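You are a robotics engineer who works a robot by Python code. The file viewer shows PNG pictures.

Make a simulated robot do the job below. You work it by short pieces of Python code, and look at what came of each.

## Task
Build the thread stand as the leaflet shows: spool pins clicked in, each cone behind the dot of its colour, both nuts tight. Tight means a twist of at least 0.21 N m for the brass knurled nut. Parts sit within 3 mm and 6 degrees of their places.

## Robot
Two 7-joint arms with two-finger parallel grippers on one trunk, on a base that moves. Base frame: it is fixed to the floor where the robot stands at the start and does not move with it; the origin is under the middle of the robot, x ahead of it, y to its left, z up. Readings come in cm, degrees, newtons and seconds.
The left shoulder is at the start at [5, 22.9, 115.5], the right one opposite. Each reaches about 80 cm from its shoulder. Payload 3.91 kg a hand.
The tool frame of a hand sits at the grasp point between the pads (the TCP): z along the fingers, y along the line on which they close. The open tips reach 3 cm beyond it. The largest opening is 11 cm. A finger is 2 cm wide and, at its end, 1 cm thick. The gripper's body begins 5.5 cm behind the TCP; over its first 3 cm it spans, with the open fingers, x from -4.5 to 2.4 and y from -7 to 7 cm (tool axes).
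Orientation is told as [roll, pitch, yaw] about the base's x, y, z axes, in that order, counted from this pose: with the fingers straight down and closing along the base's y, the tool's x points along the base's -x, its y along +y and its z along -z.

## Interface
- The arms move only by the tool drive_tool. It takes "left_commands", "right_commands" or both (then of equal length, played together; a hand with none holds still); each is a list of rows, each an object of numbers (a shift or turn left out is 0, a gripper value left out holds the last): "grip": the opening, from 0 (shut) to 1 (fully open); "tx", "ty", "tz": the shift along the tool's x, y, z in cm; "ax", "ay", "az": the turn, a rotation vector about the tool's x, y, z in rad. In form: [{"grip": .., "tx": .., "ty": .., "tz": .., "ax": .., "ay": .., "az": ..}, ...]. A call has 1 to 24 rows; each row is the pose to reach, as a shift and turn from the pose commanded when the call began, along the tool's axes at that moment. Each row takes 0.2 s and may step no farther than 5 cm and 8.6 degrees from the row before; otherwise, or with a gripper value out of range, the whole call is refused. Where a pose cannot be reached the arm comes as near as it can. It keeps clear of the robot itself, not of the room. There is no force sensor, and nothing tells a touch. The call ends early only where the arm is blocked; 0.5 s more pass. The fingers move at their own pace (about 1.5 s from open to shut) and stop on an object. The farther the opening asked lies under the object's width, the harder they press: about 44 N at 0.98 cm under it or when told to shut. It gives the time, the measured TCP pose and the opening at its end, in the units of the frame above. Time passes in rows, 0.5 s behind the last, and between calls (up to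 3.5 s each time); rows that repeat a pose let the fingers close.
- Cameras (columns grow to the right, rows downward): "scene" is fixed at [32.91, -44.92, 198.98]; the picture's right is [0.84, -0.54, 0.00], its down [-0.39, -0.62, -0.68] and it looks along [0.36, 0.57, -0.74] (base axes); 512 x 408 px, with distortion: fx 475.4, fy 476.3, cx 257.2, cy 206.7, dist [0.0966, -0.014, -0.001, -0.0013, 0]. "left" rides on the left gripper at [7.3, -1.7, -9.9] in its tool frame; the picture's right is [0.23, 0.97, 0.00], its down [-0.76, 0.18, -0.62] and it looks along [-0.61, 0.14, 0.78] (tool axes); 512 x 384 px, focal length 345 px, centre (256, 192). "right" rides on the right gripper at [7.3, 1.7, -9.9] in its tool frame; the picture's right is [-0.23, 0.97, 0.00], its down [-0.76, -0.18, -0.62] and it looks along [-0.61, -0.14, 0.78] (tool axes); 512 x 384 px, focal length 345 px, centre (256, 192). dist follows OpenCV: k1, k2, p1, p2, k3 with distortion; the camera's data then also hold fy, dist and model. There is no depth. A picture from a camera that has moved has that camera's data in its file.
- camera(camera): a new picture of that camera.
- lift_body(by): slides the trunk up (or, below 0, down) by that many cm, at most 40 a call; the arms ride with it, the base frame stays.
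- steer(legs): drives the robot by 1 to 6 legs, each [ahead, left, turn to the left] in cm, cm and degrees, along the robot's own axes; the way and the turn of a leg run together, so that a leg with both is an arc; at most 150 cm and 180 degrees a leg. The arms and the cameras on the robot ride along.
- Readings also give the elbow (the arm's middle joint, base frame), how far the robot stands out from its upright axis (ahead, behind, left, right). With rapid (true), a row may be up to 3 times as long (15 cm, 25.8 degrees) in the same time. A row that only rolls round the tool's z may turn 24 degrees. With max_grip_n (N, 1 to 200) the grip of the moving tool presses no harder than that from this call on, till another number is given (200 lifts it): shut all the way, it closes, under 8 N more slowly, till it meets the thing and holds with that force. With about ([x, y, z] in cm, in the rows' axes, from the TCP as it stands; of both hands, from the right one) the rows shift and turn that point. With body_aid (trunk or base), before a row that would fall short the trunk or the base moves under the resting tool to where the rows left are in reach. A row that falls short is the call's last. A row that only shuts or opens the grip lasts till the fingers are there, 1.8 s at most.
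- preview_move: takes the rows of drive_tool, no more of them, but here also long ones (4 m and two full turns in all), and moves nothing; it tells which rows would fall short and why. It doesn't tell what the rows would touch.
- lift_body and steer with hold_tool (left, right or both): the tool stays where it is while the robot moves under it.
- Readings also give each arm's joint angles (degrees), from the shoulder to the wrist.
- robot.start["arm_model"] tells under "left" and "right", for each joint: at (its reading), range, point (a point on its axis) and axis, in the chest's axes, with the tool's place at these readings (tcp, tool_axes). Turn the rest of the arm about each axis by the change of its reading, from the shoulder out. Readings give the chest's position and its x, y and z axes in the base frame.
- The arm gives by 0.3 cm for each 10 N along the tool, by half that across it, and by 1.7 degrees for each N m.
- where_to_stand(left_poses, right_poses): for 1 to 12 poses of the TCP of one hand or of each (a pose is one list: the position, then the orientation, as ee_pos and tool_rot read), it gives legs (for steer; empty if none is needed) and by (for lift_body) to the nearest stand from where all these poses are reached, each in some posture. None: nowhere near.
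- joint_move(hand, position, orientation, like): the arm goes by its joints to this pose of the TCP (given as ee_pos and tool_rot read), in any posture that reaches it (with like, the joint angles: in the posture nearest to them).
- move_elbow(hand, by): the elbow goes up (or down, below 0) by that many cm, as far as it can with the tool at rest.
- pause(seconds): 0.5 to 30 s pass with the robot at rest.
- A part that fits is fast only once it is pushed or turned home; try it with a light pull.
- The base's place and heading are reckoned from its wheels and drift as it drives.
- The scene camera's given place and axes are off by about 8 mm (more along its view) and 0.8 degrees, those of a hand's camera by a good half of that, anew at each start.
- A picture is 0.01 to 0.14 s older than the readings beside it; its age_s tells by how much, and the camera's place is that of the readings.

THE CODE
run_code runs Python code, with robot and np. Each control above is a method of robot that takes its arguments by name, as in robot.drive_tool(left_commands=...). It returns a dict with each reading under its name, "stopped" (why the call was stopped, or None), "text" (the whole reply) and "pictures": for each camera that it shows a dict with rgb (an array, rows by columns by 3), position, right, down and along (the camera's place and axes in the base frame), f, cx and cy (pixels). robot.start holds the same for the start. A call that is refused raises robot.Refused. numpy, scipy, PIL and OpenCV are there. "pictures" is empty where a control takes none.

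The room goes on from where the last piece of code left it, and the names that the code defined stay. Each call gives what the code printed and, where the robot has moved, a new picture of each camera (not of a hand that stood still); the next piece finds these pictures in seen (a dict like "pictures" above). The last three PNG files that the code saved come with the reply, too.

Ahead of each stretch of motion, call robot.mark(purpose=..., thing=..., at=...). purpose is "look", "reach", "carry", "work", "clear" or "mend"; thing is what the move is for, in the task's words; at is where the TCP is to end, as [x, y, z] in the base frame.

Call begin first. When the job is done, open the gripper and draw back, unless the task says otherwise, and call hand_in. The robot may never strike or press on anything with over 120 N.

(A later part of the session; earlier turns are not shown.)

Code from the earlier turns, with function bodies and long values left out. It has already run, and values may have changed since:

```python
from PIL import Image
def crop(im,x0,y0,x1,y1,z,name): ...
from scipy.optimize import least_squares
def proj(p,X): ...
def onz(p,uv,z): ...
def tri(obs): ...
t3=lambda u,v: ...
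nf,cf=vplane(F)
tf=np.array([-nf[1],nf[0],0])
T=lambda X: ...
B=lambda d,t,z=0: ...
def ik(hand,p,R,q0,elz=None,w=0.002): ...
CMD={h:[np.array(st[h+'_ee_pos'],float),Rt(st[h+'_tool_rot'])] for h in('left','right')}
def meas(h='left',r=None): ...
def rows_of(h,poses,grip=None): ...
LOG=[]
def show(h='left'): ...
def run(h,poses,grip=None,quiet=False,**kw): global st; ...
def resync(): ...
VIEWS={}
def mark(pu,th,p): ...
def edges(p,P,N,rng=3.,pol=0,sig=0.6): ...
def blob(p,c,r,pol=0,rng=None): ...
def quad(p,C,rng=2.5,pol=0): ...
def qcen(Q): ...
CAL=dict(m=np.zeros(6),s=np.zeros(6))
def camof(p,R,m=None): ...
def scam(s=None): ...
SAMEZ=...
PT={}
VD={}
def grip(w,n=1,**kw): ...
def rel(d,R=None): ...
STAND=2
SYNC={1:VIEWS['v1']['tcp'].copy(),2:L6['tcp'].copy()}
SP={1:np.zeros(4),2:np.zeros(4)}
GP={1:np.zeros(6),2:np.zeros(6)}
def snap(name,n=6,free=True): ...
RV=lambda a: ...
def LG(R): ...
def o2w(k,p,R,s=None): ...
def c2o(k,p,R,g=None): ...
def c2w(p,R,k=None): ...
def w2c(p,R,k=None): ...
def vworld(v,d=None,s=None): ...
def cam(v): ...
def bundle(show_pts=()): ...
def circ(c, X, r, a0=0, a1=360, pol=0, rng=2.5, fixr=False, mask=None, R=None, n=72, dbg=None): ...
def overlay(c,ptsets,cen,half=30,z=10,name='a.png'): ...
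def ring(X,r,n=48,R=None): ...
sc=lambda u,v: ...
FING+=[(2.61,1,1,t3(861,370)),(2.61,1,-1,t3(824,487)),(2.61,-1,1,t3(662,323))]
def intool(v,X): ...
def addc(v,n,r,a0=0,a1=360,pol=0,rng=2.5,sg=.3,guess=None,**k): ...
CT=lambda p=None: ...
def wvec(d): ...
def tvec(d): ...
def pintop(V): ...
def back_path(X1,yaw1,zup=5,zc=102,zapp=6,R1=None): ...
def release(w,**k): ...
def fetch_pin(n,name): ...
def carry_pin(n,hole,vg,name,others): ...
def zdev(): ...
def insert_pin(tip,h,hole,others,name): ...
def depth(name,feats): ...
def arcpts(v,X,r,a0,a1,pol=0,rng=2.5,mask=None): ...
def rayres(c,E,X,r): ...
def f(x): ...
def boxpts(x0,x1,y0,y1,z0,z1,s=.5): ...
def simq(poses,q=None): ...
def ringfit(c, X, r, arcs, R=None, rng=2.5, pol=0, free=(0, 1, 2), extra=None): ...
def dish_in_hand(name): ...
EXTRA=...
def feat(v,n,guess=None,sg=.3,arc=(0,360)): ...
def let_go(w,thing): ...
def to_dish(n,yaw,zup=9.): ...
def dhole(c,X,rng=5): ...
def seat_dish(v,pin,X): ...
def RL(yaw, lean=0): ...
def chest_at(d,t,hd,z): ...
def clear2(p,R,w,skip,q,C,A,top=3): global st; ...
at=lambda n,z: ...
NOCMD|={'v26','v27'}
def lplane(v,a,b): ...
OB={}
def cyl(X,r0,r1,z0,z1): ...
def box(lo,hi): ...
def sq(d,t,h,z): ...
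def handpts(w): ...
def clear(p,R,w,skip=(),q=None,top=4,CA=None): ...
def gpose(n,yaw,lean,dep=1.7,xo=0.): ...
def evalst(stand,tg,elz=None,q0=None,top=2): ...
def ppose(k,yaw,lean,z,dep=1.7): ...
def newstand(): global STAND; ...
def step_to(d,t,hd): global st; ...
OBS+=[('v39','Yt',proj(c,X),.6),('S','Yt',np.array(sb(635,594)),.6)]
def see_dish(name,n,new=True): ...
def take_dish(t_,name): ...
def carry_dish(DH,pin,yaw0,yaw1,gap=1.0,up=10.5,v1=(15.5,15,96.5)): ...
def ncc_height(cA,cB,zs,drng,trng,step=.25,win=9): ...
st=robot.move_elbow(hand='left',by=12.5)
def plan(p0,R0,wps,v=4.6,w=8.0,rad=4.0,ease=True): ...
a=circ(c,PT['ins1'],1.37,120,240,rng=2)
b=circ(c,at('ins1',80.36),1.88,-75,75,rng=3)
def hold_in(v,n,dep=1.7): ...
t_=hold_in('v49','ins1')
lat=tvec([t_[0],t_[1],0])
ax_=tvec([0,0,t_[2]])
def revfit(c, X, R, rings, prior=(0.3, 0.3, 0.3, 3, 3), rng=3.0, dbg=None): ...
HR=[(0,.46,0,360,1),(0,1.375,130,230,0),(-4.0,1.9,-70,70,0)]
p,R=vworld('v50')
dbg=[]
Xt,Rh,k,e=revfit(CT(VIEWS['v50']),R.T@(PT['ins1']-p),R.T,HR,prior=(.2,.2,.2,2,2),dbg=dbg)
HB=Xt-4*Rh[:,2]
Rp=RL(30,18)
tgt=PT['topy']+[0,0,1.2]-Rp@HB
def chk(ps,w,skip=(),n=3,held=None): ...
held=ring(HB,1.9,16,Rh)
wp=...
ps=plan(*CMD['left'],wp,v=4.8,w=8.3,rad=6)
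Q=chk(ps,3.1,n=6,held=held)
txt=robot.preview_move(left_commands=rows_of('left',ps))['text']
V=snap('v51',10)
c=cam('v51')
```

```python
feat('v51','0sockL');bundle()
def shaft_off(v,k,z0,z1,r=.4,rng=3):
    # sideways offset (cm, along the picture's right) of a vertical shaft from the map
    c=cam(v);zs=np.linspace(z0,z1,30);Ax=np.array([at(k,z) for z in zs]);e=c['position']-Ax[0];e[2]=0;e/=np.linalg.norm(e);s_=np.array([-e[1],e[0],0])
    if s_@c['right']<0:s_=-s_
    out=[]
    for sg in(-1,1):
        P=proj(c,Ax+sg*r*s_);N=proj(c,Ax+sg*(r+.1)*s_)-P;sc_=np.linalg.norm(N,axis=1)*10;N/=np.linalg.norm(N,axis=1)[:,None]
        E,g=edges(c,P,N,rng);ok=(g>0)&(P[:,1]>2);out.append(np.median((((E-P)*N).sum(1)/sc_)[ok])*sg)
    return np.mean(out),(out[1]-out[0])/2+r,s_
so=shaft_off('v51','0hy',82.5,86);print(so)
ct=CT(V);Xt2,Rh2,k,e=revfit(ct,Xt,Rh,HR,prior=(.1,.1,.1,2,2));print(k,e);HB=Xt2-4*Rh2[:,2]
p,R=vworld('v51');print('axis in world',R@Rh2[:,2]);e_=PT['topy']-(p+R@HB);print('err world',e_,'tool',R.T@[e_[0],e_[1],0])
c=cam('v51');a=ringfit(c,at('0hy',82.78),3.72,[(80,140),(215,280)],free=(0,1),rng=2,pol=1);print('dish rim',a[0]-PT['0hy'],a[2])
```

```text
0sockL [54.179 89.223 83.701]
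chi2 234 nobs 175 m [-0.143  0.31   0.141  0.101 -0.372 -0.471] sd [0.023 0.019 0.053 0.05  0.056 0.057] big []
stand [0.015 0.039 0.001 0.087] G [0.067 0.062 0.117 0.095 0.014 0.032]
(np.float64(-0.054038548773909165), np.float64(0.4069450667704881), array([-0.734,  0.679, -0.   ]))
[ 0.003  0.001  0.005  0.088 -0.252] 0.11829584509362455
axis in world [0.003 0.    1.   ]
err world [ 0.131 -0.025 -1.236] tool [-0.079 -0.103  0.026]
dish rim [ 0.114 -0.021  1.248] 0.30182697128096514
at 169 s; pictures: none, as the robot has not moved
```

```python
e_=e_+so[0]*so[2];d=wvec([e_[0],e_[1],0]);gap=-e_[2]
mark('carry','cone holder',CMD['left'][0]+d-[0,0,gap+7.1])
run('left',[rel(d-[0,0,z]) for z in(gap*.5,gap-.1,gap+.4,gap+1.)],0);print(zdev())
V=snap('v52',free=False);Xt3,Rh3,k,e=revfit(CT(V),Xt2,Rh2,HR,prior=(.1,.1,.1,2,2));print(k,e)
```

```text
left t 170.1 pos [ 98.42 102.02  93.2 ] rpy [-0.1, -18.3, 40.3] w 3.05 dev [0.032 0.111 0.273] q [106. 128. -92.  55.  70. -76.  22.] elbT [ 18.  73. 110.] stop None
0.01000581952953894
[ 0.014 -0.001 -0.021  0.019  0.356] 0.12308528058475349
at 170 s; pictures: scene, left
```

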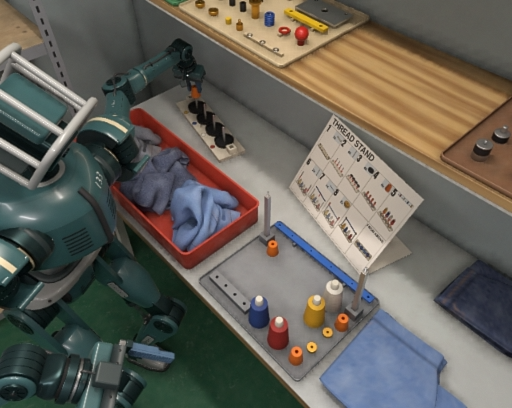

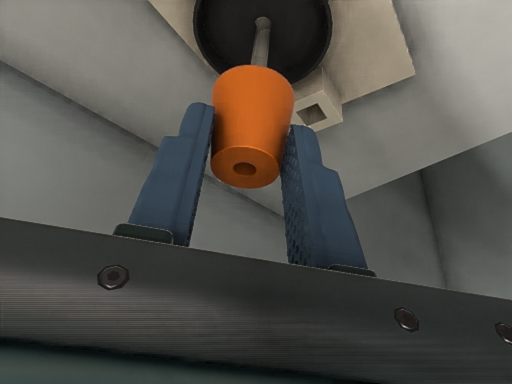

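```python
rem=7.12-1.+.15
run('left',[rel([0,0,-z]) for z in(1.,2.6,4.2,5.4,6.0,rem)],0);print(zdev())
V=snap('v53',free=False);Xt3,Rh3,k,e=revfit(CT(V),Xt2,Rh2,HR,prior=(.1,.1,.1,2,2));print(k,e)
p,R=vworld('v53');print('holder bottom z',(p+R@(Xt3-4*Rh3[:,2]))[2]-PT['0hy'][2]);crop(V['rgb'],50,0,450,280,3,'a.png')
```

```text
left t 171.6 pos [ 98.4  102.01  87.18] rpy [0.0, -18.5, 40.3] w 3.05 dev [0.012 0.101 0.523] q [ 113.  128. -102.   51.   69.  -68.   21.] elbT [ 18.  73. 108.] stop None
0.2599969772830093
[ 0.048 -0.033 -0.047  0.583 -0.628] 0.19621495650893553
holder bottom z 0.46717332186373994
at 172 s; pictures: scene, left, a.png
```

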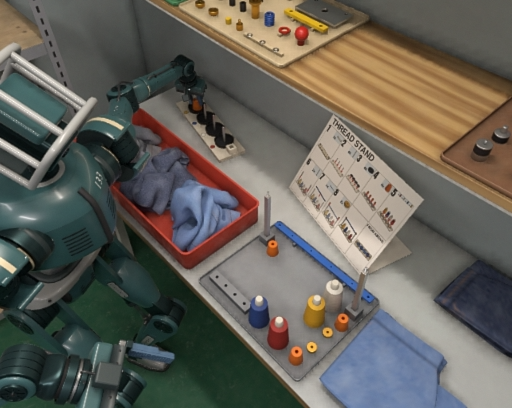

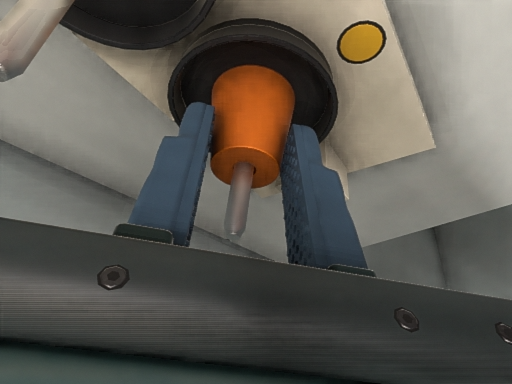

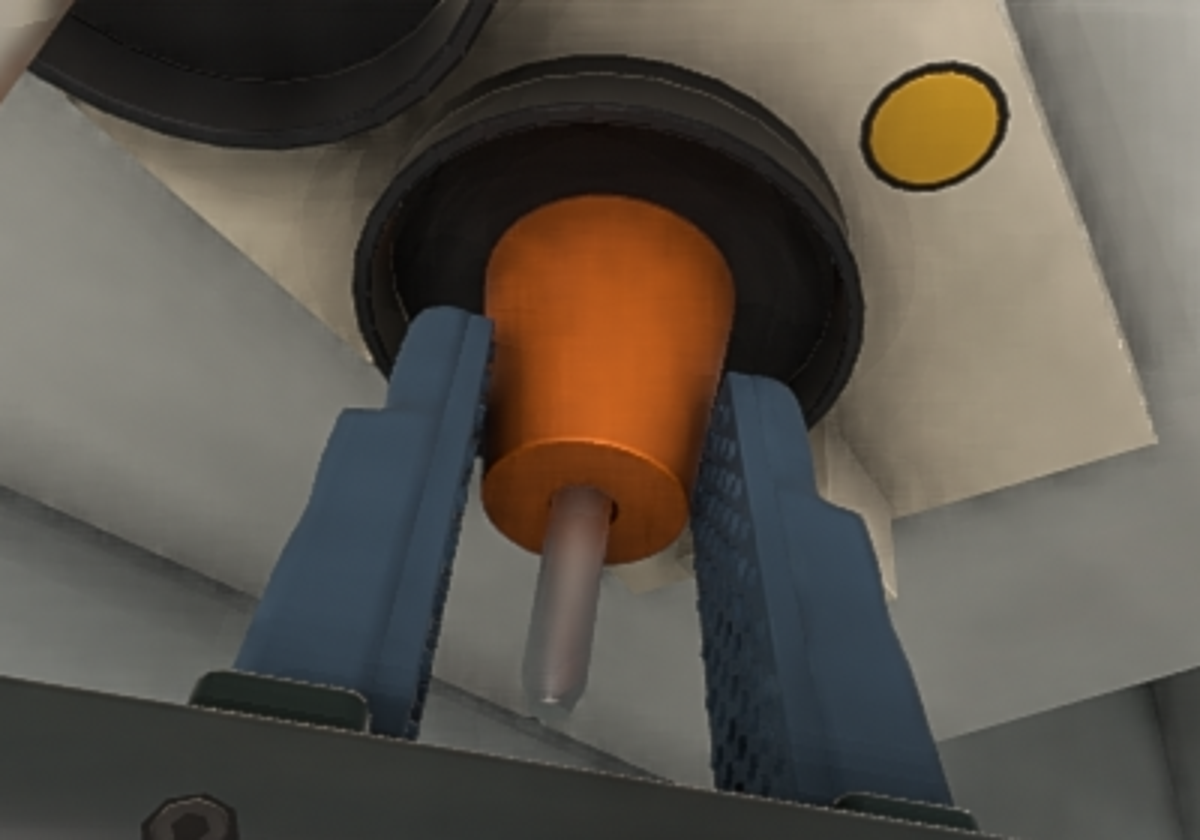

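```python
OB['blockL']=box((25.85,14.,70),(29.6,17.7,83.3));OB['postL']=box((26.9,15.1,70),(28.3,16.55,103))
OB['hy']=cyl(PT['0hy'],1.9,1.38,81.9,85.9)
def armclear(stand,X,R,w,skip,elz,top=3):
    C,A=chest_at(*stand);best=None
    for j7 in(-100,20,130):
        q0=np.array([85,35,-95,85,85,-85,j7]);r=ik('left',A.T@(X-C),A.T@R,q0,elz=elz-C[2],w=.002)
        if best is None or r[1]<best[1]-.05:best=r
    q,e=best;return clear(X,R,w,skip+['floor'],q,top,(C,A)),q.round(0),round(e,1)
for stand in[(-21.1,42.2,-65,115.4),(-21.1,33,-65,115.4)]:
    res=[]
    for yaw in(10,20,30,40,50,60):
        for lean in(22,30,38):
            for dep in(1.3,1.7):
                X,R=gpose('ins2',yaw,lean,dep);c_,q,e=armclear(stand,X,R,3.9,['ins2'],110)
                if e<.2:res.append((c_[0][0],yaw,lean,dep,c_,q))
    print(stand)
    for r in sorted(res,key=lambda r:-r[0])[:6]:print('  ',r[1:])
```

```text
(-21.1, 42.2, -65, 115.4)
   (50, 38, 1.3, [(1.4, 'fing', 'blockL'), (1.5, 'fore', 'postL'), (2.8, 'fing', 'postL')], array([  80.,   29., -101.,   74.,   74., -108.,  162.]))
   (50, 38, 1.7, [(1.3, 'fing', 'blockL'), (1.4, 'fore', 'postL'), (2.8, 'fing', 'postL')], array([  80.,   29., -102.,   74.,   74., -107.,  162.]))
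   (40, 38, 1.3, [(1.0, 'fing', 'blockL'), (1.9, 'fore', 'postL'), (2.5, 'fing', 'postL')], array([  79.,   31., -101.,   81.,   69., -107.,  157.]))
   (40, 38, 1.7, [(1.0, 'fing', 'blockL'), (1.8, 'fore', 'postL'), (2.5, 'fing', 'postL')], array([  79.,   31., -102.,   81.,   69., -106.,  157.]))
   (60, 38, 1.3, [(1.0, 'fore', 'postL'), (1.7, 'fing', 'blockL'), (3.2, 'fing', 'postL')], array([  80.,   28., -101.,   68.,   79., -109.,  167.]))
   (60, 38, 1.7, [(1.0, 'fore', 'postL'), (1.7, 'fing', 'blockL'), (3.2, 'fing', 'postL')], array([  80.,   28., -102.,   68.,   79., -108.,  167.]))
(-21.1, 33, -65, 115.4)
   (20, 38, 1.3, [(0.4, 'fing', 'blockL'), (1.1, 'fore', 'postL'), (1.6, 'fing', 'postL')], array([  76.,   50., -103.,  114.,   55., -107.,  153.]))
   (30, 30, 1.3, [(0.4, 'fore', 'postL'), (0.6, 'fing', 'blockL'), (2.0, 'fing', 'postL')], array([  75.,   53.,  -97.,  111.,   62., -103.,  156.]))
   (30, 38, 1.3, [(0.4, 'fore', 'postL'), (0.7, 'fing', 'blockL'), (2.1, 'fing', 'postL')], array([  77.,   48., -102.,  109.,   61., -108.,  159.]))
   (20, 30, 1.3, [(0.3, 'fing', 'blockL'), (1.1, 'fore', 'postL'), (1.5, 'fing', 'postL')], array([  74.,   55.,  -97.,  116.,   57., -102.,  148.]))
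   (30, 30, 1.7, [(0.3, 'fore', 'postL'), (0.6, 'fing', 'blockL'), (2.0, 'fing', 'postL')], array([  75.,   53.,  -98.,  111.,   62., -103.,  156.]))
   (30, 38, 1.7, [(0.3, 'fore', 'postL'), (0.6, 'fing', 'blockL'), (2.1, 'fing', 'postL')], array([  77.,   48., -103.,  109.,   61., -108.,  160.]))
at 172 s; pictures: none, as the robot has not moved
```

```python
for yaw,lean in[(45,28),(50,30),(55,30),(45,34)]:
    X,R=gpose('ins2',yaw,lean,1.6);print(yaw,lean,armclear((-21.1,42.2,-65,121.4),X,R,4.0,['ins2'],115))
X,R=ppose('b',25,30,84.3);print('blue',armclear((-21.1,42.2,-65,121.4),X,R,4.0,['pinb','pdb'],115))
# holder 3 and 4 from stands further right
PT['ins3'][2]=PT['ins4'][2]=84.4
for n in('ins3','ins4'):
  for stand in[(-21.1,31,-65,121.4)]:
    res=[]
    for yaw in range(-180,180,10):
        for lean in(0,20,30,40):
            X,R=gpose(n,yaw,lean,1.4);c_=clear(X,R,3.9,[n,'ins2','floor'],None,3)
            if c_[0][0]>.4:
                c_,q,e=armclear(stand,X,R,3.9,[n,'ins2'],115);res.append((c_[0][0],yaw,lean,c_,q,e))
    print(n,stand)
    for r in sorted(res,key=lambda r:-r[0])[:10]:print('  ',r[1:])
```

```text
45 28 ([(1.1, 'fing', 'blockL'), (2.5, 'fore', 'postL'), (2.6, 'fing', 'postL')], array([  77.,   33., -106.,   77.,   73.,  -92.,  159.]), np.float64(0.0))
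50 30 ([(1.3, 'fing', 'blockL'), (2.6, 'fore', 'postL'), (2.8, 'fing', 'postL')], array([  78.,   31., -107.,   73.,   76.,  -93.,  162.]), np.float64(0.0))
55 30 ([(1.5, 'fing', 'blockL'), (2.4, 'fore', 'postL'), (3.0, 'fing', 'postL')], array([  78.,   30., -107.,   71.,   79.,  -93.,  165.]), np.float64(0.0))
45 34 ([(1.1, 'fing', 'blockL'), (2.6, 'fing', 'postL'), (3.3, 'fore', 'postL')], array([  78.,   29., -110.,   73.,   74.,  -95.,  160.]), np.float64(0.0))
blue ([(1.7, 'fing', 'pdw'), (1.8, 'body', 'pinw'), (2.3, 'fing', 'pdy')], array([  26.,  110., -113.,   80.,  -18.,   -2., -170.]), np.float64(0.0))
ins3 (-21.1, 31, -65, 121.4)
   (30, 40, [(1.1, 'fing', 'blockR'), (1.5, 'fing', 'nut2'), (1.5, 'fing', 'yellow')], array([  71.,  -13., -109.,    8.,   66.,  -86.,  123.]), np.float64(4.7))
   (20, 40, [(1.0, 'body', 'yellow_t'), (1.2, 'fing', 'yellow'), (1.3, 'body', 'yellow')], array([  71.,  -14., -112.,    8.,   66.,  -82.,  116.]), np.float64(2.8))
   (30, 30, [(1.0, 'body', 'yellow_t'), (1.0, 'fing', 'blockR'), (1.5, 'fing', 'yellow')], array([  73.,  -11., -106.,    8.,   73.,  -82.,  119.]), np.float64(3.2))
   (40, 40, [(0.8, 'fing', 'blockR'), (1.2, 'fing', 'nut2'), (1.7, 'fing', 'yellow')], array([  72.,  -12., -107.,    8.,   69.,  -89.,  129.]), np.float64(6.4))
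   (40, 30, [(0.7, 'fing', 'blockR'), (1.2, 'fing', 'nut2'), (1.6, 'fing', 'yellow')], array([  73.,  -10., -104.,    8.,   74.,  -85.,  127.]), np.float64(4.6))
   (40, 20, [(0.6, 'fing', 'blockR'), (0.8, 'body', 'yellow_t'), (1.2, 'fing', 'nut2')], array([  74.,   -7., -101.,    8.,   79.,  -81.,  124.]), np.float64(2.9))
   (50, 40, [(0.6, 'fing', 'blockR'), (0.9, 'fing', 'nut2'), (1.5, 'fing', 'postR')], array([  73.,  -11., -104.,    8.,   70.,  -93.,  136.]), np.float64(8.0))
   (50, 30, [(0.5, 'fing', 'blockR'), (0.9, 'fing', 'nut2'), (1.4, 'fing', 'postR')], array([  74.,   -9., -102.,    8.,   75.,  -88.,  135.]), np.float64(5.9))
ins4 (-21.1, 31, -65, 121.4)
   (130, 20, [(1.7, 'fing', 'nut1'), (1.7, 'fing', 'red'), (3.3, 'body', 'yellow')], array([  73.,  -12.,  -89.,    8.,   95.,  -89., -147.]), np.float64(1.2))
   (130, 30, [(1.7, 'fing', 'nut1'), (1.8, 'fing', 'red'), (3.3, 'body', 'yellow')], array([  73.,  -10.,  -91.,    8.,  101.,  -95., -148.]), np.float64(4.1))
   (-50, 0, [(1.6, 'fing', 'red'), (1.7, 'body', 'red_t'), (1.7, 'fing', 'nut1')], array([  79.,    7., -104.,   54.,   90.,  -71.,   64.]), np.float64(0.0))
   (40, 40, [(1.6, 'fing', 'red'), (1.8, 'fing', 'nut1'), (3.2, 'fing', 'red_t')], array([  69.,  -21.,  -91.,   16.,   54., -101.,  144.]), np.float64(4.7))
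   (130, 40, [(1.6, 'fing', 'nut1'), (1.9, 'fing', 'red'), (3.3, 'body', 'yellow')], array([  72.,   -9.,  -93.,    8.,  108., -100., -148.]), np.float64(6.9))
   (40, 20, [(1.5, 'fing', 'nut1'), (1.5, 'fing', 'red'), (3.1, 'fing', 'red_t')], array([  76.,  -18., -120.,   16.,   98.,  -85.,  142.]), np.float64(0.0))
   (40, 30, [(1.5, 'fing', 'red'), (1.7, 'fing', 'nut1'), (3.2, 'fing', 'red_t')], array([ 70., -21., -92.,  12.,  62., -94., 142.]), np.float64(2.2))
   (50, 30, [(1.5, 'fing', 'nut1'), (1.9, 'fing', 'red'), (3.6, 'fing', 'red_t')], array([ 71., -21., -92.,  10.,  66., -96., 149.]), np.float64(3.2))
   (50, 40, [(1.5, 'fing', 'nut1'), (2.0, 'fing', 'red'), (3.7, 'fing', 'red_t')], array([  70.,  -21.,  -91.,   13.,   59., -102.,  150.]), np.float64(5.9))
   (130, 0, [(1.5, 'body', 'red_t'), (1.6, 'fing', 'red'), (1.7, 'fing', 'nut1')], array([  79.,    7., -104.,   54.,   90.,  -71., -116.]), np.float64(0.0))
at 172 s; pictures: none, as the robot has not moved
```

```python
def lift(by):
    global st
    p0=meas()[0];c0=CMD['left'][0].copy();z0=st['chest position'][2]
    st=robot.lift_body(by=by);LOG.append(st);resync();newstand();print('lifted',meas()[0]-p0,st['chest position'][2]-z0,st['stopped']);show()
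let_go(4.6,'cone holder')
mark('clear','cone holder',CMD['left'][0]+[0,0,6]);lift(6)
X,R=gpose('ins2',50,31,1.6);hv=X-R@[0,0,3.8]
p,R0_=c2w(*CMD['left'])
wp=[w2c(p+B(-3,-3,5)-B(0,0),R0_),w2c(B(33,48,101),RL(30,15)),w2c(B(19,24,100.5),RL(35,15)),w2c(B(19,10,96),RL(45,24)),(*w2c(hv-R@[0,0,4],R),.8),(*w2c(hv,R),.5)]
ps=plan(*CMD['left'],wp,v=4.9,w=8.3,rad=6);Q=chk(ps+[w2c(X,R)],4.0,['ins2'],n=7);print(max(q[6] for q in Q))
print(robot.preview_move(left_commands=rows_of('left',(ps+[w2c(X,R)])[-24:]))['text'])
```

```text
lifted [-0.01  0.07  6.09] 5.949999999999989 None
left t 173.6 pos [ 98.38 102.07  93.  ] rpy [-0.2, -18.0, 40.5] w 4.64 dev [0. 0. 0.] q [ 114.  128. -102.   50.   69.  -69.   21.] elbT [ 18.  73. 114.] stop None
24 rows; end q [  83.   29. -118.   73.   83.  -88.  163.] maxj4 140 min room [((1.3, 'fing', 'blockL'), 23), ((3.4, 'fing', 'piny'), 0), ((3.5, 'upper', 'strip'), 15), ((3.6, 'upper', 'strip'), 14), ((4.3, 'fing', 'cloth'), 13), ((4.4, 'fing', 'cloth'), 12), ((4.5, 'fing', 'blockL'), 22)]
169.03678351257963
every row is in reach
at 174 s; pictures: scene, right, left
```

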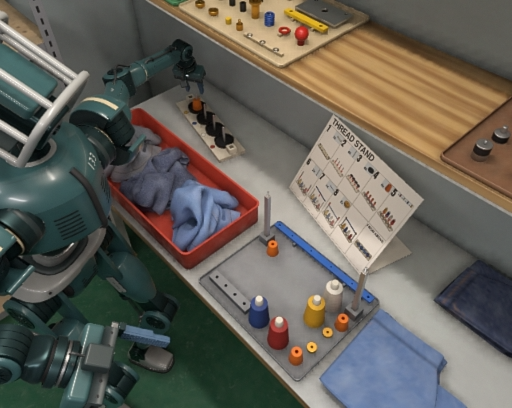

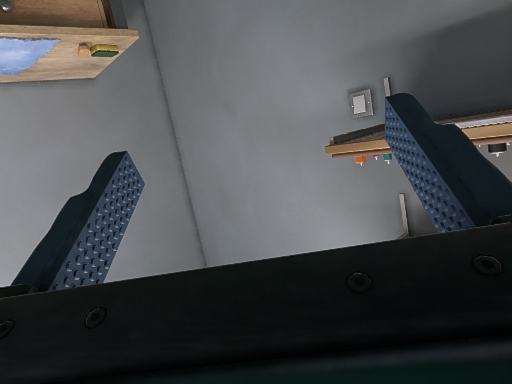

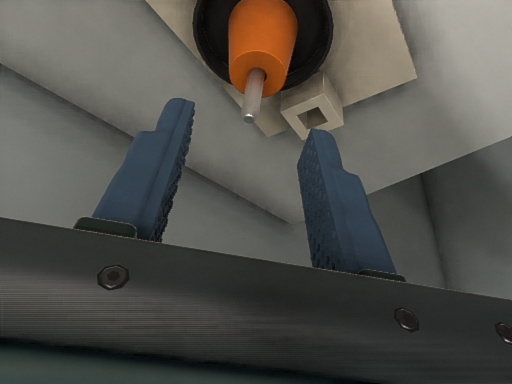

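```python
V=snap('v54');feat('v54','topy');feat('v54','0sockL');bundle(['topy','0sockL'])
wp=[w2c(p+B(-3,-3,5)-B(0,0),R0_),w2c(B(33,48,100.5),RL(22,12)),w2c(B(20,24,99.5),RL(20,14)),w2c(B(19.5,10,95.5),RL(38,24)),(*w2c(hv-R@[0,0,4],R),.8),(*w2c(hv,R),.5)]
ps=plan(*CMD['left'],wp,v=4.9,w=8.3,rad=6);Q=chk(ps,4.0,['ins2'],n=5);print(max(q[6] for q in Q))
txt=robot.preview_move(left_commands=rows_of('left',ps))['text'];assert 'every row' in txt,txt
mark('reach','cone holder',w2c(X,R)[0]);run('left',ps,4.1)
V=snap('v55');crop(V['rgb'],50,0,450,280,3,'a.png')
addc('v55','ins2',.46,pol=1,rng=4);bundle(['ins2']);t_=hold_in('v55','ins2',1.6);print(t_)
fin=(CMD['left'][0]+tvec(t_),CMD['left'][1]);q=simq([fin])[0];print(q.round(0),clear(*c2w(*fin),4.0,['ins2','floor'],q))
```

```text
topy T [53.037 83.506 88.981] r 0.231 res 0.13 n 72
0sockL [54.091 89.356 83.716]
chi2 255 nobs 177 m [-0.151  0.316  0.145  0.119 -0.355 -0.472] sd [0.022 0.019 0.053 0.049 0.055 0.057] big []
stand [-0.317  0.085 -0.008 -1.94 ] G [ 0.045  0.009 -0.056 -0.063  0.    -0.049]
topy [52.823 83.506 88.979] [0.055 0.047 0.062]
0sockL [54.093 89.222 83.736] [0.059 0.05  0.059]
24 rows; end q [  85.   27. -115.   66.   85.  -92.  158.] maxj4 135 min room [((3.1, 'fing', 'cloth'), 14), ((3.3, 'fing', 'piny'), 0), ((3.5, 'fing', 'cloth'), 13), ((3.6, 'fing', 'cloth'), 12), ((3.8, 'body', 'postL'), 15)]
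158.75516978411264
left t 178.8 pos [86.19 23.48 88.23] rpy [0.5, -31.2, 61.8] w 4.16 dev [-0.211  0.042 -0.375] q [  86.   25. -118.   65.   88.  -90.  158.] elbT [ 24.  26. 119.] stop None
ins2 T [25.41  11.549 84.426] r 0.394 res 0.26 n 45
chi2 266 nobs 178 m [-0.153  0.317  0.143  0.123 -0.351 -0.472] sd [0.022 0.019 0.053 0.049 0.055 0.057] big []
stand [-0.29   0.067 -0.009 -1.779] G [ 0.033  0.043 -0.096  0.142  0.086 -0.157]
ins2 [25.631 11.419 84.444] [0.056 0.045 0.057]
[-0.108  0.033  3.439]
[  84.   27. -120.   65.   86.  -87.  158.] [(1.3, 'fing', 'blockL'), (2.8, 'fing', 'postL'), (3.1, 'fore', 'postL'), (3.8, 'fing', 'bar')]
at 179 s; pictures: scene, left, a.png
```

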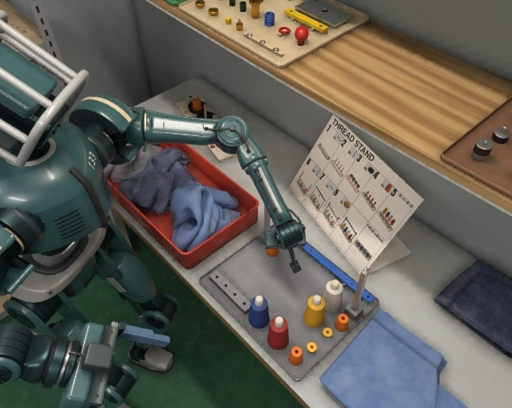

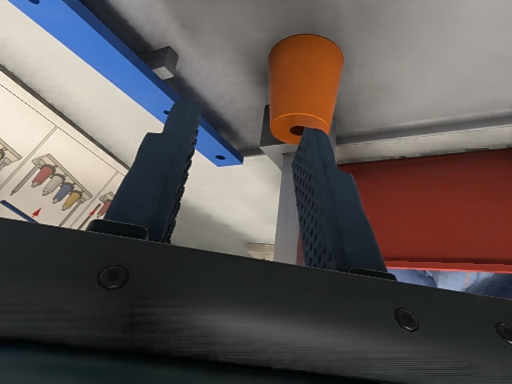

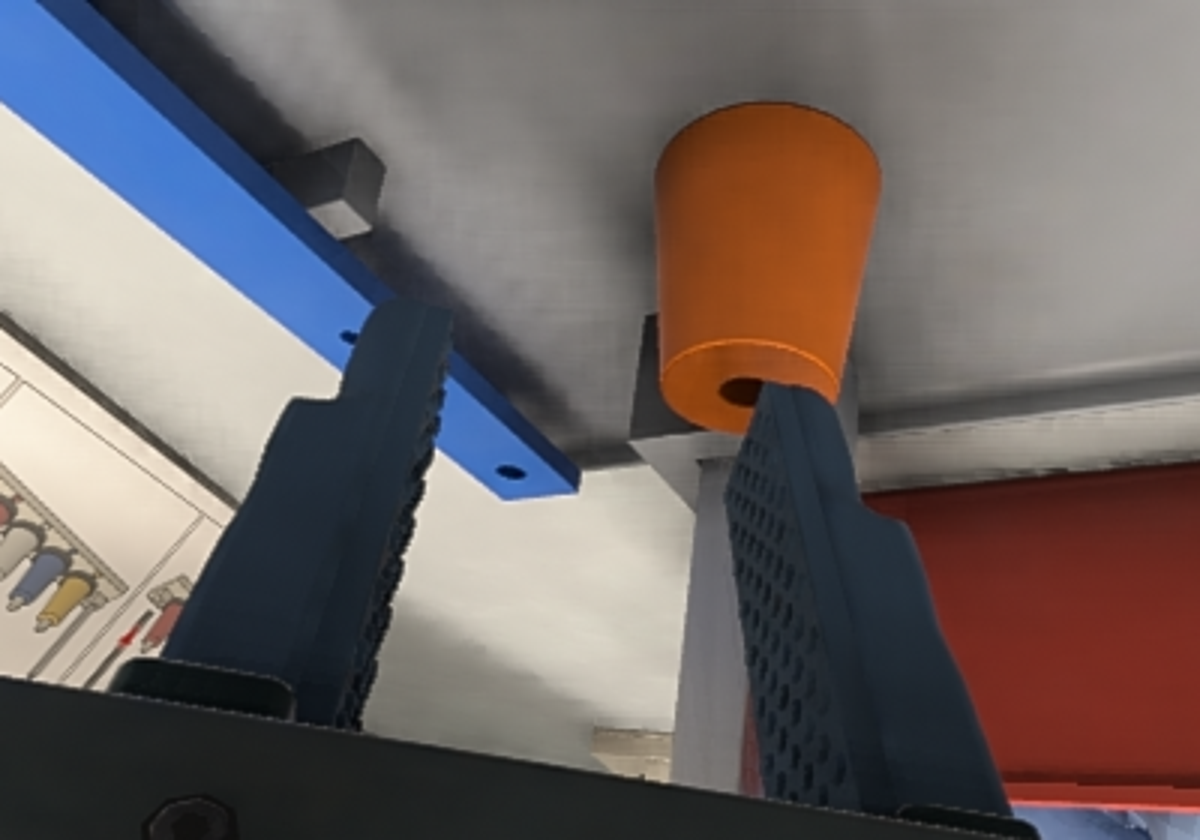

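```python
OBS[:]=[o for o in OBS if not((o[0]=='v54' and o[1]=='0sockL') or o[0]=='v55')]
import inspect
LINK={2:(.5,.3),3:(.2,.12),4:(.04,.03)}
SP[4]=SP[3].copy();SP[4][:3]=o2w(3,SYNC[4],np.eye(3))[0]-SYNC[4]
def linkf(k):
    def f(a,b):
        e=o2w(k,SYNC[k],np.eye(3),b)[0]-o2w(k-1,SYNC[k],np.eye(3),a)[0];sp,sa_=LINK[k];return np.array([e[0]/sp,e[1]/sp,e[2]/.02,(b[3]-a[3])/sa_])
    return f
def bundle(show_pts=()):
    vs=sorted({o[0] for o in OBS}-{'S'});ps=sorted({o[1] for o in OBS});ks=sorted(SP)
    for n in ps:
        if n not in PT:
            ob=[(scam() if o[0]=='S' else cam(o[0]),o[2]) for o in OBS if o[1]==n]
            PT[n]=tri(ob)[0] if len(ob)>1 else onz(*ob[0],83)
    for v in vs:vworld(v)
    blk={'m':CAL['m'],'s':CAL['s'],'f':CAL['f']}
    for k in ks:blk['S',k]=SP[k];blk['G',k]=GP[k]
    for v in vs:blk['v',v]=VD.get(v,np.zeros(6))
    for n in ps:blk['p',n]=PT[n]
    F=[]
    for v in ['S']+vs:
        oo=[o for o in OBS if o[0]==v];uv=np.array([o[2] for o in oo],float);sg=np.array([o[3] for o in oo])[:,None];pk=[('p',o[1]) for o in oo]
        if v=='S':F.append((['s']+pk,lambda s,*P,uv=uv,sg=sg:((proj(scam(s),np.array(P))-uv)/sg).ravel(),oo))
        else:
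            k=VIEWS[v]['stand']
            F.append((['m',('v',v),('S',k)]+pk,lambda m,d,s,*P,uv=uv,sg=sg,v=v:((proj(camof(*vworld(v,d,s),m),np.array(P))-uv)/sg).ravel(),oo))
            F.append(([('v',v)],lambda d:d/[.055,.055,.055,.08,.08,.08],None))
            if v not in NOCMD:
                def fc(d,g,v=v,k=k):
                    p,R=VIEWS[v]['vp'];a,Q=c2o(k,*VIEWS[v]['cmd'],g);return np.concatenate([p+d[:3]-a,LG(RV(d[3:])@R@Q.T)])/[.07,.07,.05,.1,.1,.1]
                F.append(([('v',v),('G',k)],fc,None))
    FG=np.array([[w,sy,sx,*uv] for w,sy,sx,uv in FING])
    F.append((['m','f'],lambda m,fg:((proj(camof(np.zeros(3),np.eye(3),m),np.stack([FG[:,2]*fg[0],FG[:,1]*(FG[:,0]/2+fg[2]),0*FG[:,0]+fg[1]],1))-FG[:,3:])/.8).ravel(),None))
    F+=[(['m'],lambda m:m/.35,None),(['s'],lambda s:s/[1.2,1.2,1.2,.8,.8,.8],None),(['f'],lambda f:(f-[1,3,0])/[.15,.05,.1],None)]
    for k in ks:F+=[([('S',1)],lambda s:s/1e-3,None) if k==1 else ([('S',k-1),('S',k)],linkf(k),None),([('G',k)],lambda g:g/.15,None)]
    for g in SAMEZ:
        g=[n for n in g if n in ps]
        if len(g)>1:F.append(([('p',n) for n in g],lambda *P:(np.array(P)[:,2]-np.array(P)[:,2].mean())/.015,None))
    for g,fn in EXTRA:
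        if all(n in ps for n in g):F.append(([('p',n) for n in g],lambda *P,fn=fn:np.atleast_1d(fn(*P)),None))
    ix={};n=0
    for k,b in blk.items():ix[k]=np.arange(n,n+len(b));n+=len(b)
    x=np.concatenate(list(blk.values()))
    for it in range(8):
        H=np.eye(n)*1e-4;gr=np.zeros(n);cost=0;big=[]
        for keys,fn,oo in F:
            a=[x[ix[k]].copy() for k in keys];r=fn(*a);J=[]
            for b in a:
                for j in range(len(b)):
                    b[j]+=1e-5;J.append((fn(*a)-r)/1e-5);b[j]-=1e-5
            J=np.array(J).T;w=1/np.sqrt(1+(r/2.5)**2) if oo else np.ones(len(r));I=np.concatenate([ix[k] for k in keys])
            np.add.at(H,(I[:,None],I[None,:]),J.T@(w[:,None]*J));np.add.at(gr,I,J.T@(w*r));cost+=(w*r*r).sum()
            if oo:big+=[(o[0],o[1],(e*o[3]).round(1)) for o,e in zip(oo,r.reshape(-1,2)) if np.linalg.norm(e)>3]
        dx=-np.linalg.solve(H,gr);x=x+dx
        if np.abs(dx).max()<2e-3:break
    sd=np.sqrt(np.diag(np.linalg.inv(H)));S0_=SP[STAND].copy()
    CAL['m'],CAL['s'],CAL['f']=x[ix['m']],x[ix['s']],x[ix['f']]
    for k in ks:SP[k]=x[ix['S',k]];GP[k]=x[ix['G',k]]
    for v in vs:VD[v]=x[ix['v',v]]
    for q in ps:PT[q]=x[ix['p',q]]
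    print('chi2 %.0f nobs %d'%(cost,len(OBS)),'m',CAL['m'],'big',big);print('stand',SP[STAND],'G',GP[STAND])
    for q in show_pts:print(q,T(PT[q]),sd[ix['p',q]])
    assert np.abs(SP[STAND]-S0_).max()<.45,'map jumped'
def newstand(link=(.2,.12)):
    global STAND
    k0=STAND;STAND+=1;SYNC[STAND]=np.array(st['left_ee_pos'],float);LINK[STAND]=link
    s=SP[k0].copy();s[:3]=o2w(k0,SYNC[STAND],np.eye(3))[0]-SYNC[STAND];SP[STAND]=s;GP[STAND]=np.zeros(6)
def lift(by):
    global st
    st=robot.lift_body(by=by);LOG.append(st);resync();newstand((.04,.03));show()
VD.pop('v54');VD.pop('v55');bundle()
V=VIEWS['v55'];c=cam('v55');print(proj(c,PT['ins2']),proj(c,PT['barL']))
dbg=[];Xw,Rw,k,e=revfit(c,PT['ins2'],np.eye(3),[(0,.46,-150,-10,1),(0,.46,-10,40,1),(0,1.375,-60,60,0),(-4.0,1.9,-70,70,0)],prior=(.4,.4,.05,.2,.2),rng=5,dbg=dbg);print(T(Xw),k,e)
overlay(c,dbg,(300,90),half=70,z=5)
OBS+=[('v55','ins2',proj(c,Xw),.4),('v55','barL',blob(V,(220,157.3),3,1,1.5)[0],.5)];bundle(['ins2'])
t_=hold_in('v55','ins2',1.6);print(t_,clear(*vworld('v55'),4.1,['floor'],np.array(st['left_joint angles'])))
```

```text
chi2 210 nobs 176 m [-0.14   0.315  0.138  0.113 -0.383 -0.449] big []
stand [-0.189  0.075 -0.004  0.089] G [-0.024  0.019 -0.061 -0.028  0.025 -0.028]
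[299.344 131.915] [220.475 158.54 ]
[25.63  11.329 84.416] [-0.006 -0.072 -0.005  0.359  0.152] 0.183657781599916
chi2 220 nobs 178 m [-0.141  0.315  0.145  0.113 -0.383 -0.45 ] big []
stand [-0.186  0.074 -0.002  0.083] G [-0.024  0.051 -0.09   0.137  0.104 -0.122]
ins2 [25.655 11.394 84.403] [0.059 0.05  0.063]
[0.685 2.414 3.063] [(0.9, 'fing', 'ins2'), (3.8, 'fing', 'blockL'), (3.8, 'fing', 'postL'), (4.2, 'fing', 'bar')]
at 179 s; pictures: a.png
```

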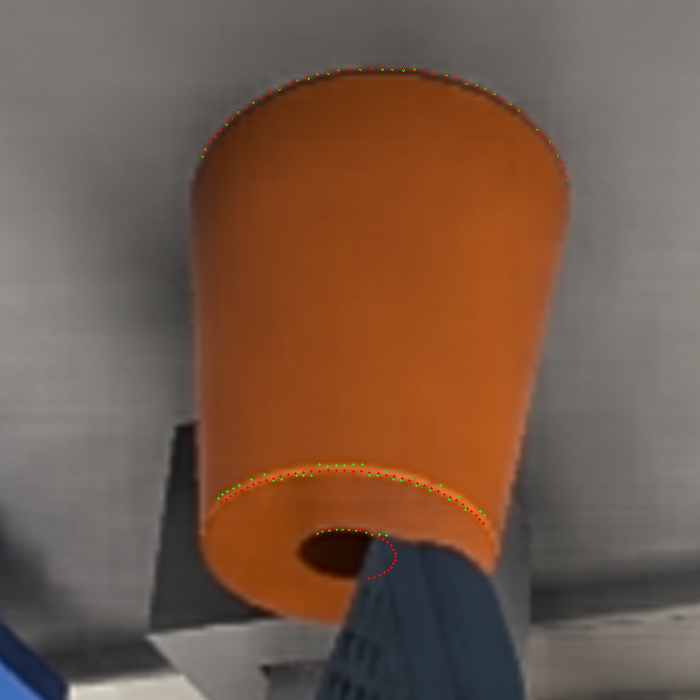

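```python
ly=tvec([0,t_[1],0]);lx=tvec([t_[0],0,0]);az=tvec([0,0,t_[2]])
ps=[rel(ly*.55+[0,0,.3]),rel(ly+[0,0,.3]),rel(ly+lx*.5),rel(ly+lx+az*.15),rel(ly+lx+az*.55),rel(ly+lx+az*.9),rel(ly+lx+az)]
chk(ps,4.1,n=7)
mark('mend','cone holder',ps[-1][0]);run('left',ps,4.1,quiet=True)
V=snap('v56');p,R=vworld('v56');Xt,Rh,k,e=revfit(CT(V),R.T@(PT['ins2']-p),R.T,HR,prior=(.2,.2,.2,1,1));print(Xt,k,e,'grip pt',Xt-1.6*Rh[:,2])
assert abs((Xt-1.6*Rh[:,2])[1])<.35 and e<.3
grip(0,max_grip_n=20)
V=snap('v57',free=False);dbg=[];Xt,Rh,k,e=revfit(CT(V),Xt,Rh,HR,prior=(.2,.2,.2,2,2),dbg=dbg);print(Xt,k,e);HB=Xt-4*Rh[:,2]
overlay(CT(V),dbg,(250,128),half=70,z=4)
```

```text
7 rows; end q [  84.   27. -120.   70.   86.  -88.  163.] maxj4 73 min room [((0.4, 'fing', 'ins2'), 5), ((0.4, 'fing', 'ins2'), 6), ((0.6, 'fing', 'ins2'), 4), ((1.1, 'fing', 'ins2'), 3), ((1.3, 'fing', 'ins2'), 0), ((1.5, 'fing', 'ins2'), 2), ((1.7, 'fing', 'ins2'), 1)]
[-0.927  0.007  1.63 ] [-0.032  0.03   0.069 -0.561  0.237] 0.09664777293094089 grip pt [-0.085 -0.004  2.991]
left t 181.6 pos [84.46 25.65 85.19] rpy [0.5, -31.2, 61.8] w 3.06 dev [-0.265  0.209 -0.44 ] q [  84.   27. -121.   71.   87.  -87.  163.] elbT [ 25.  27. 117.] stop None
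[-0.938  0.002  1.627] [-0.011 -0.005 -0.003 -0.17   0.049] 0.11795546151487041
at 182 s; pictures: scene, left, a.png
```

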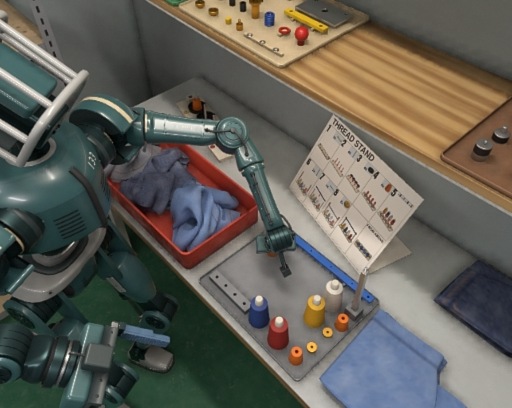

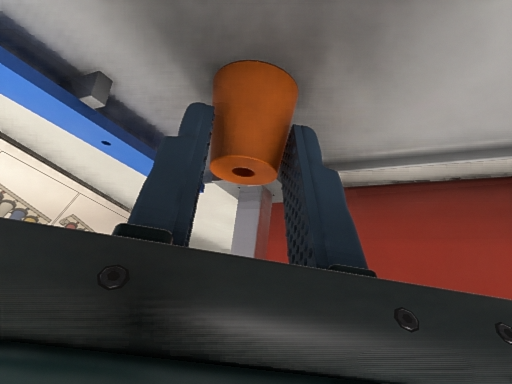

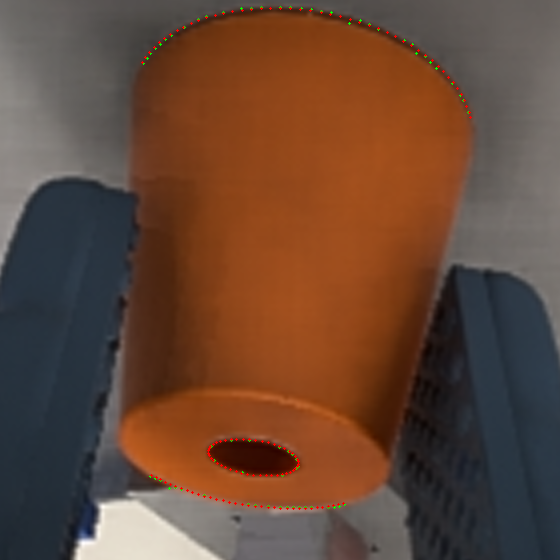

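```python
def upright(Rh,R):
    a=R@Rh[:,2];return RV(np.degrees(np.cross(a,[0,0,1])))@R
OB.pop('ins2');p,R=vworld('v57');held=ring(HB,1.9,16,Rh)
Rp=upright(Rh,RL(-8,31));tgt=PT['topb']+[0,0,1.2]-Rp@HB
wp=[w2c(p-R@[0,0,5]+[0,0,2],R),w2c(B(19.5,10,96),RL(38,26)),w2c(B(21.5,24,100.5),RL(20,18)),w2c(B(36,48,101),RL(5,24)),w2c(tgt+[0,0,4.],Rp),w2c(tgt,Rp)]
ps=plan(*CMD['left'],wp,v=4.9,w=8.3,rad=6);low=(ps[-1][0]-[0,0,8.4],ps[-1][1]);Q=chk(ps,3.1,n=6,held=held);chk([ps[-1],low],3.1,['pinb','pdb'])
txt=robot.preview_move(left_commands=rows_of('left',ps[1::2]+[ps[-1],low]))['text'];print(txt)
```

```text
22 rows; end q [  95.  142. -107.   80.   92.  -43.   -6.] maxj4 140 min room [((1.5, 'held', 'blockL'), 0), ((1.9, 'held', 'pinb'), 21), ((2.0, 'held', 'cloth'), 7), ((2.3, 'held', 'cloth'), 8), ((2.3, 'upper', 'strip'), 5), ((2.4, 'held', 'pinb'), 20)]
2 rows; end q [  63.  118. -136.   72.   27.   14.   97.] maxj4 80 min room [((1.8, 'fing', 'pdw'), 1), ((5.8, 'fing', 'pinw'), 0)]
every row is in reach
at 182 s; pictures: scene
```

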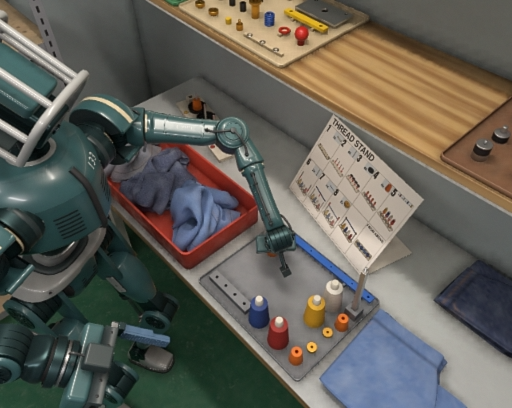

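```python
OB['cloth']=box((4,28,80),(23,92,93));OB['cloth2']=box((4,26,80),(29,92,89.5))
Rp=upright(Rh,RL(5,31));tgt=PT['topb']+[0,0,1.2]-Rp@HB
wp=[w2c(p-R@[0,0,5]+[0,0,1],R),w2c(B(19.5,10,93.5),RL(38,28)),w2c(B(22.5,24,98),RL(22,20)),w2c(B(36,46,99),RL(10,24)),w2c(tgt+[0,0,3.6],Rp),w2c(tgt,Rp)]
ps=plan(*CMD['left'],wp,v=4.7,w=8.3,rad=6);Q=chk(ps,3.1,n=7,held=held)
txt=robot.preview_move(left_commands=rows_of('left',ps))['text'];print(txt)
```

```text
22 rows; end q [ 100.  143. -105.   85.   73.  -49.   18.] maxj4 138 min room [((1.3, 'held', 'cloth'), 6), ((1.3, 'held', 'cloth'), 7), ((1.6, 'held', 'blockL'), 0), ((1.9, 'held', 'pinb'), 21), ((2.1, 'body', 'postL'), 5), ((2.4, 'held', 'pinb'), 20), ((2.8, 'fing', 'postL'), 4)]
every row is in reach
at 182 s; pictures: scene
```

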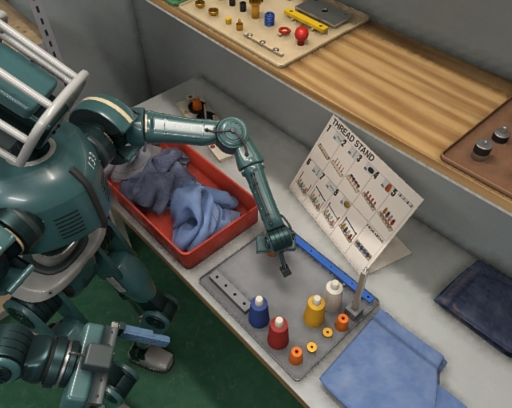

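```python
wp=[w2c(p-R@[0,0,5]+[0,0,1],R),w2c(B(18.3,10,94),RL(38,27)),w2c(B(21.5,25,98.8),RL(22,16)),w2c(B(36,46,99.5),RL(10,22)),w2c(tgt+[0,0,3.6],Rp),w2c(tgt,Rp)]
ps=plan(*CMD['left'],wp,v=4.7,w=8.3,rad=6);Q=chk(ps,3.1,n=7,held=held)
txt=robot.preview_move(left_commands=rows_of('left',ps))['text'];assert 'every row' in txt,txt
mark('carry','cone holder',wp[-1][0]);run('left',ps,0)
V=snap('v58',10);crop(V['rgb'],0,0,512,290,3,'a.png');c=cam('v58');print([(n,proj(c,PT[n]).round(0)) for n in('topy','topb','topw','0sockL')])
```

```text
22 rows; end q [ 101.  143. -105.   85.   72.  -50.   17.] maxj4 138 min room [((1.0, 'held', 'cloth'), 7), ((1.1, 'held', 'cloth'), 6), ((1.6, 'held', 'blockL'), 0), ((1.9, 'held', 'pinb'), 21), ((2.4, 'held', 'pinb'), 20), ((2.8, 'held', 'cloth'), 8), ((2.9, 'upper', 'strip'), 5)]
left t 186.6 pos [97.24 94.24 95.09] rpy [0.8, -32.0, 14.9] w 3.06 dev [-0.013 -0.065 -0.063] q [ 107.  144. -103.   85.   68.  -55.   15.] elbT [ 10.  76. 113.] stop None
[('topy', array([382., 128.])), ('topb', array([259.,  67.])), ('topw', array([ 66., -26.])), ('0sockL', array([443.,  89.]))]
at 187 s; pictures: scene, left, a.png
```

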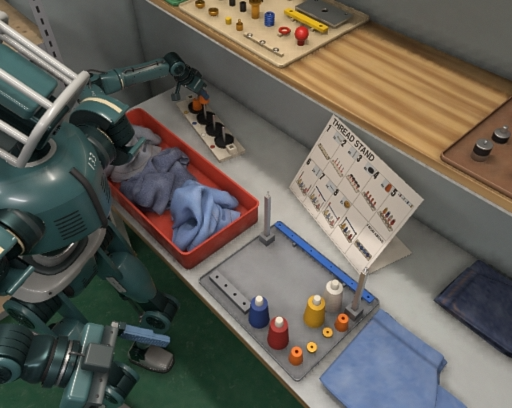

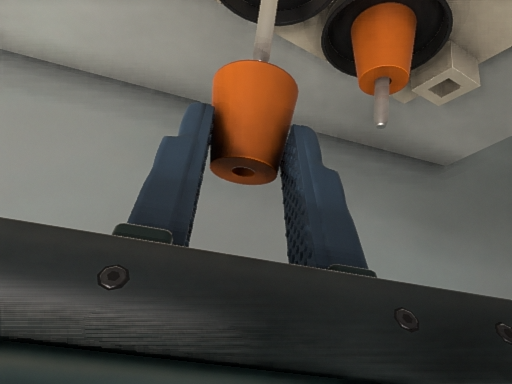

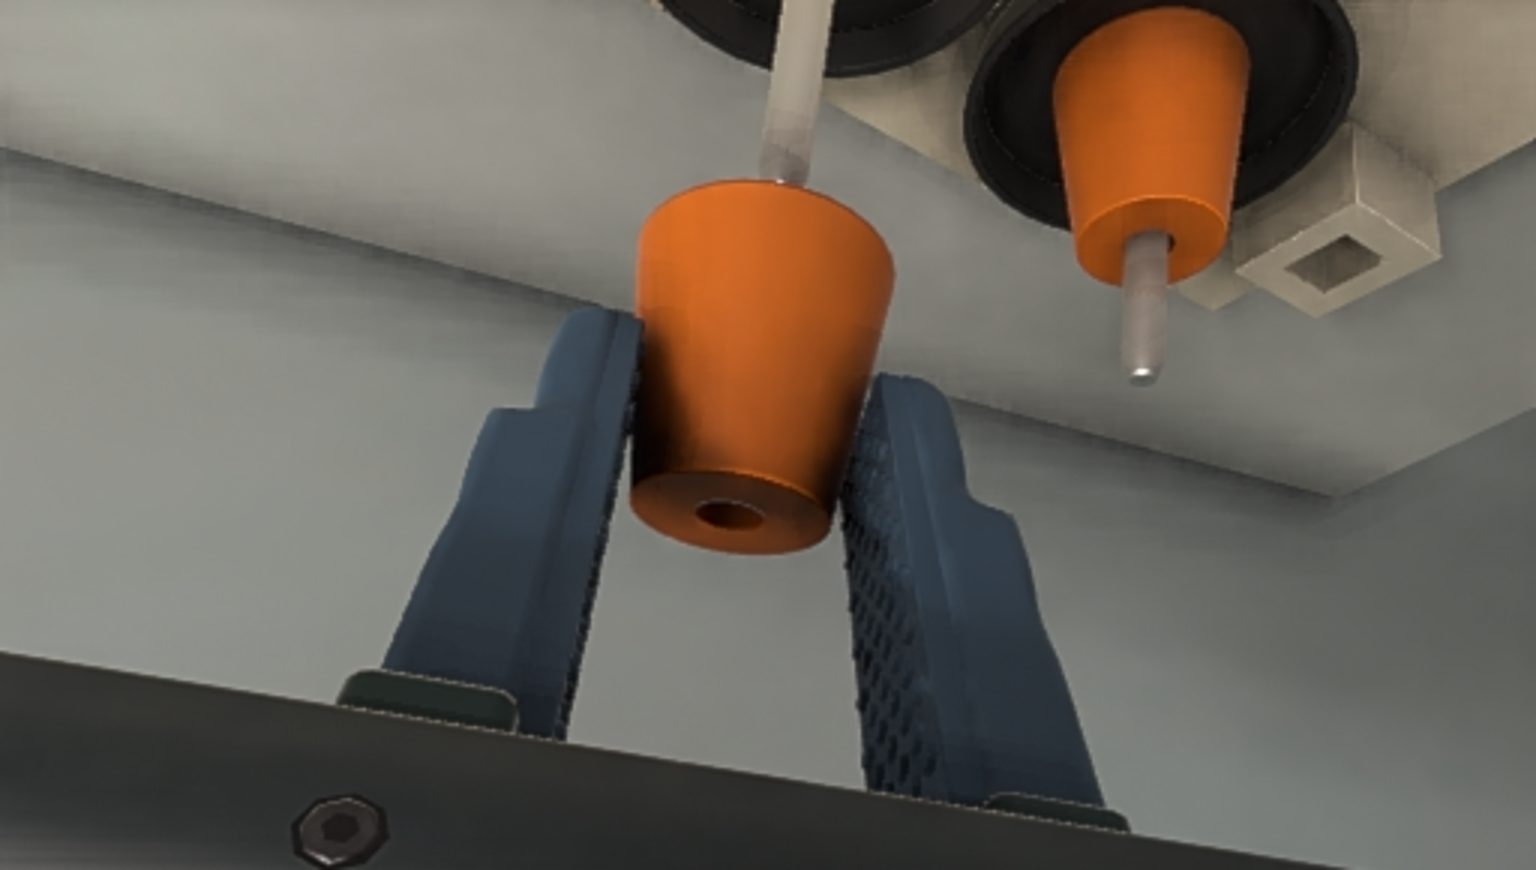

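```python
c=cam('v58');Q=quad(V,quad(V,[t3(1345,234),t3(1382,260),t3(1325,294),t3(1284,268)]),rng=1.5);OBS.append(('v58','0sockL',qcen(Q),.35))
OBS.append(('v58','topy',np.array([380.7,125.8]),.8));bundle()
so=shaft_off('v58','0hb',85,88);print(so)
ct=CT(V);Xt2,Rh2,k,e=revfit(ct,Xt,Rh,HR,prior=(.1,.1,.1,2,2));print(k,e);HB=Xt2-4*Rh2[:,2]
p,R=vworld('v58');print('axis in world',R@Rh2[:,2]);e_=PT['topb']-(p+R@HB);print('err world',e_,VD['v58'])
c=cam('v58')
def pinpts(k):return np.vstack([ring(at('0h'+k,PT['top'+k][2]),.23,12),ring(at('0h'+k,PT['top'+k][2]-.42),.4,16)])
a=overlay(c,[proj(c,pinpts('y'))],(381,120),half=16,z=14,name=None);b=overlay(c,[proj(c,pinpts('b'))],(261,56),half=16,z=14,name=None)
Image.fromarray(np.hstack([a,b])).save('a.png')
```

```text
chi2 238 nobs 180 m [-0.146  0.322  0.177  0.126 -0.385 -0.434] big [('v58', 'topy', array([2.5, 0.8]))]
stand [-0.157  0.075 -0.001  0.053] G [ 0.001  0.038 -0.064  0.172  0.13  -0.126]
(np.float64(0.02615958955536765), np.float64(0.40442614191908244), array([-0.372,  0.928, -0.   ]))
[-0.013 -0.001  0.054  0.004  0.317] 0.10352943290791608
axis in world [ 0.005 -0.006  1.   ]
err world [-0.132 -0.014 -1.242] [ 0.037  0.016  0.016 -0.07  -0.066 -0.072]
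at 187 s; pictures: a.png
```

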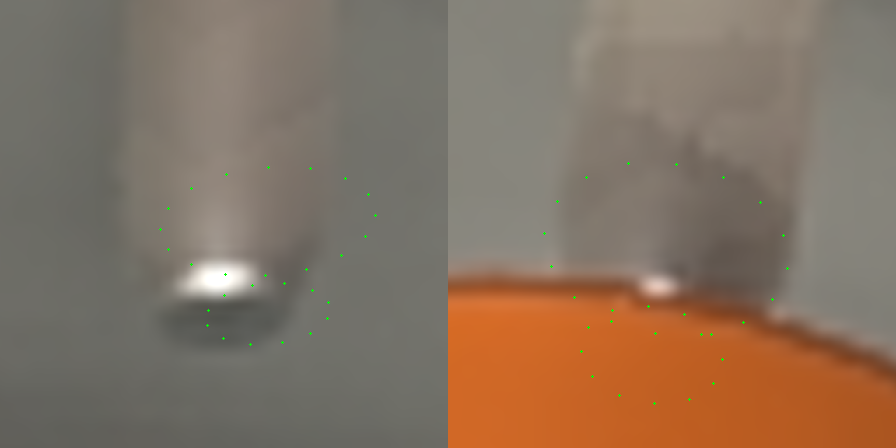

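```python
def seat_holder(e_,Xt2,Rh2,k_,tag):
    d=wvec([e_[0],e_[1],0]);gap=-e_[2];z0=zdev()
    mark('carry','cone holder',CMD['left'][0]+d-[0,0,gap+7.1])
    run('left',[rel(d-[0,0,z]) for z in(gap*.5,gap-.1,gap+.4,gap+1.)],0,quiet=True)
    V=snap(tag+'a',free=False);Xt3,Rh3,k,e=revfit(CT(V),Xt2,Rh2,HR,prior=(.2,.2,.2,3,3));print('entry',zdev(),z0,k,e)
    if zdev()>.35 or np.abs(k[:3]).max()>.15 or np.abs(k[3:]).max()>2.5 or e>.35:print('NOT ON');return False
    run('left',[rel([0,0,-z]) for z in(1.,2.6,4.2,5.4,6.0,6.22)],0);print('seat',zdev())
    V=snap(tag+'b',free=False);Xt3,Rh3,k,e=revfit(CT(V),Xt2,Rh2,HR[1:],prior=(.1,.1,.1,2,2))
    p,R=vworld(tag+'b');print('holder bottom z',(p+R@(Xt2-4*Rh2[:,2]))[2]-PT['0hy'][2],k)
    OB['h'+k_]=cyl(PT['0h'+k_],1.9,1.38,81.9,85.9);return True
print(seat_holder(np.array([-.19,-.005,-1.24]),Xt2,Rh2,'b','v59'))
```

```text
entry -0.04810619349990475 0.02190956824634327 [-0.003 -0.001  0.004 -0.001  0.06 ] 0.11613274417681373
left t 189.3 pos [97.16 94.35 86.88] rpy [0.6, -32.2, 14.9] w 3.06 dev [0.097 0.051 0.188] q [ 106.  140. -120.   77.   70.  -38.   18.] elbT [ 11.  76. 114.] stop None
seat 0.2718500395082799
holder bottom z 0.4409782144511638 [-0.067  0.025  0.03  -2.395  0.695]
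True
at 189 s; pictures: scene, left
```

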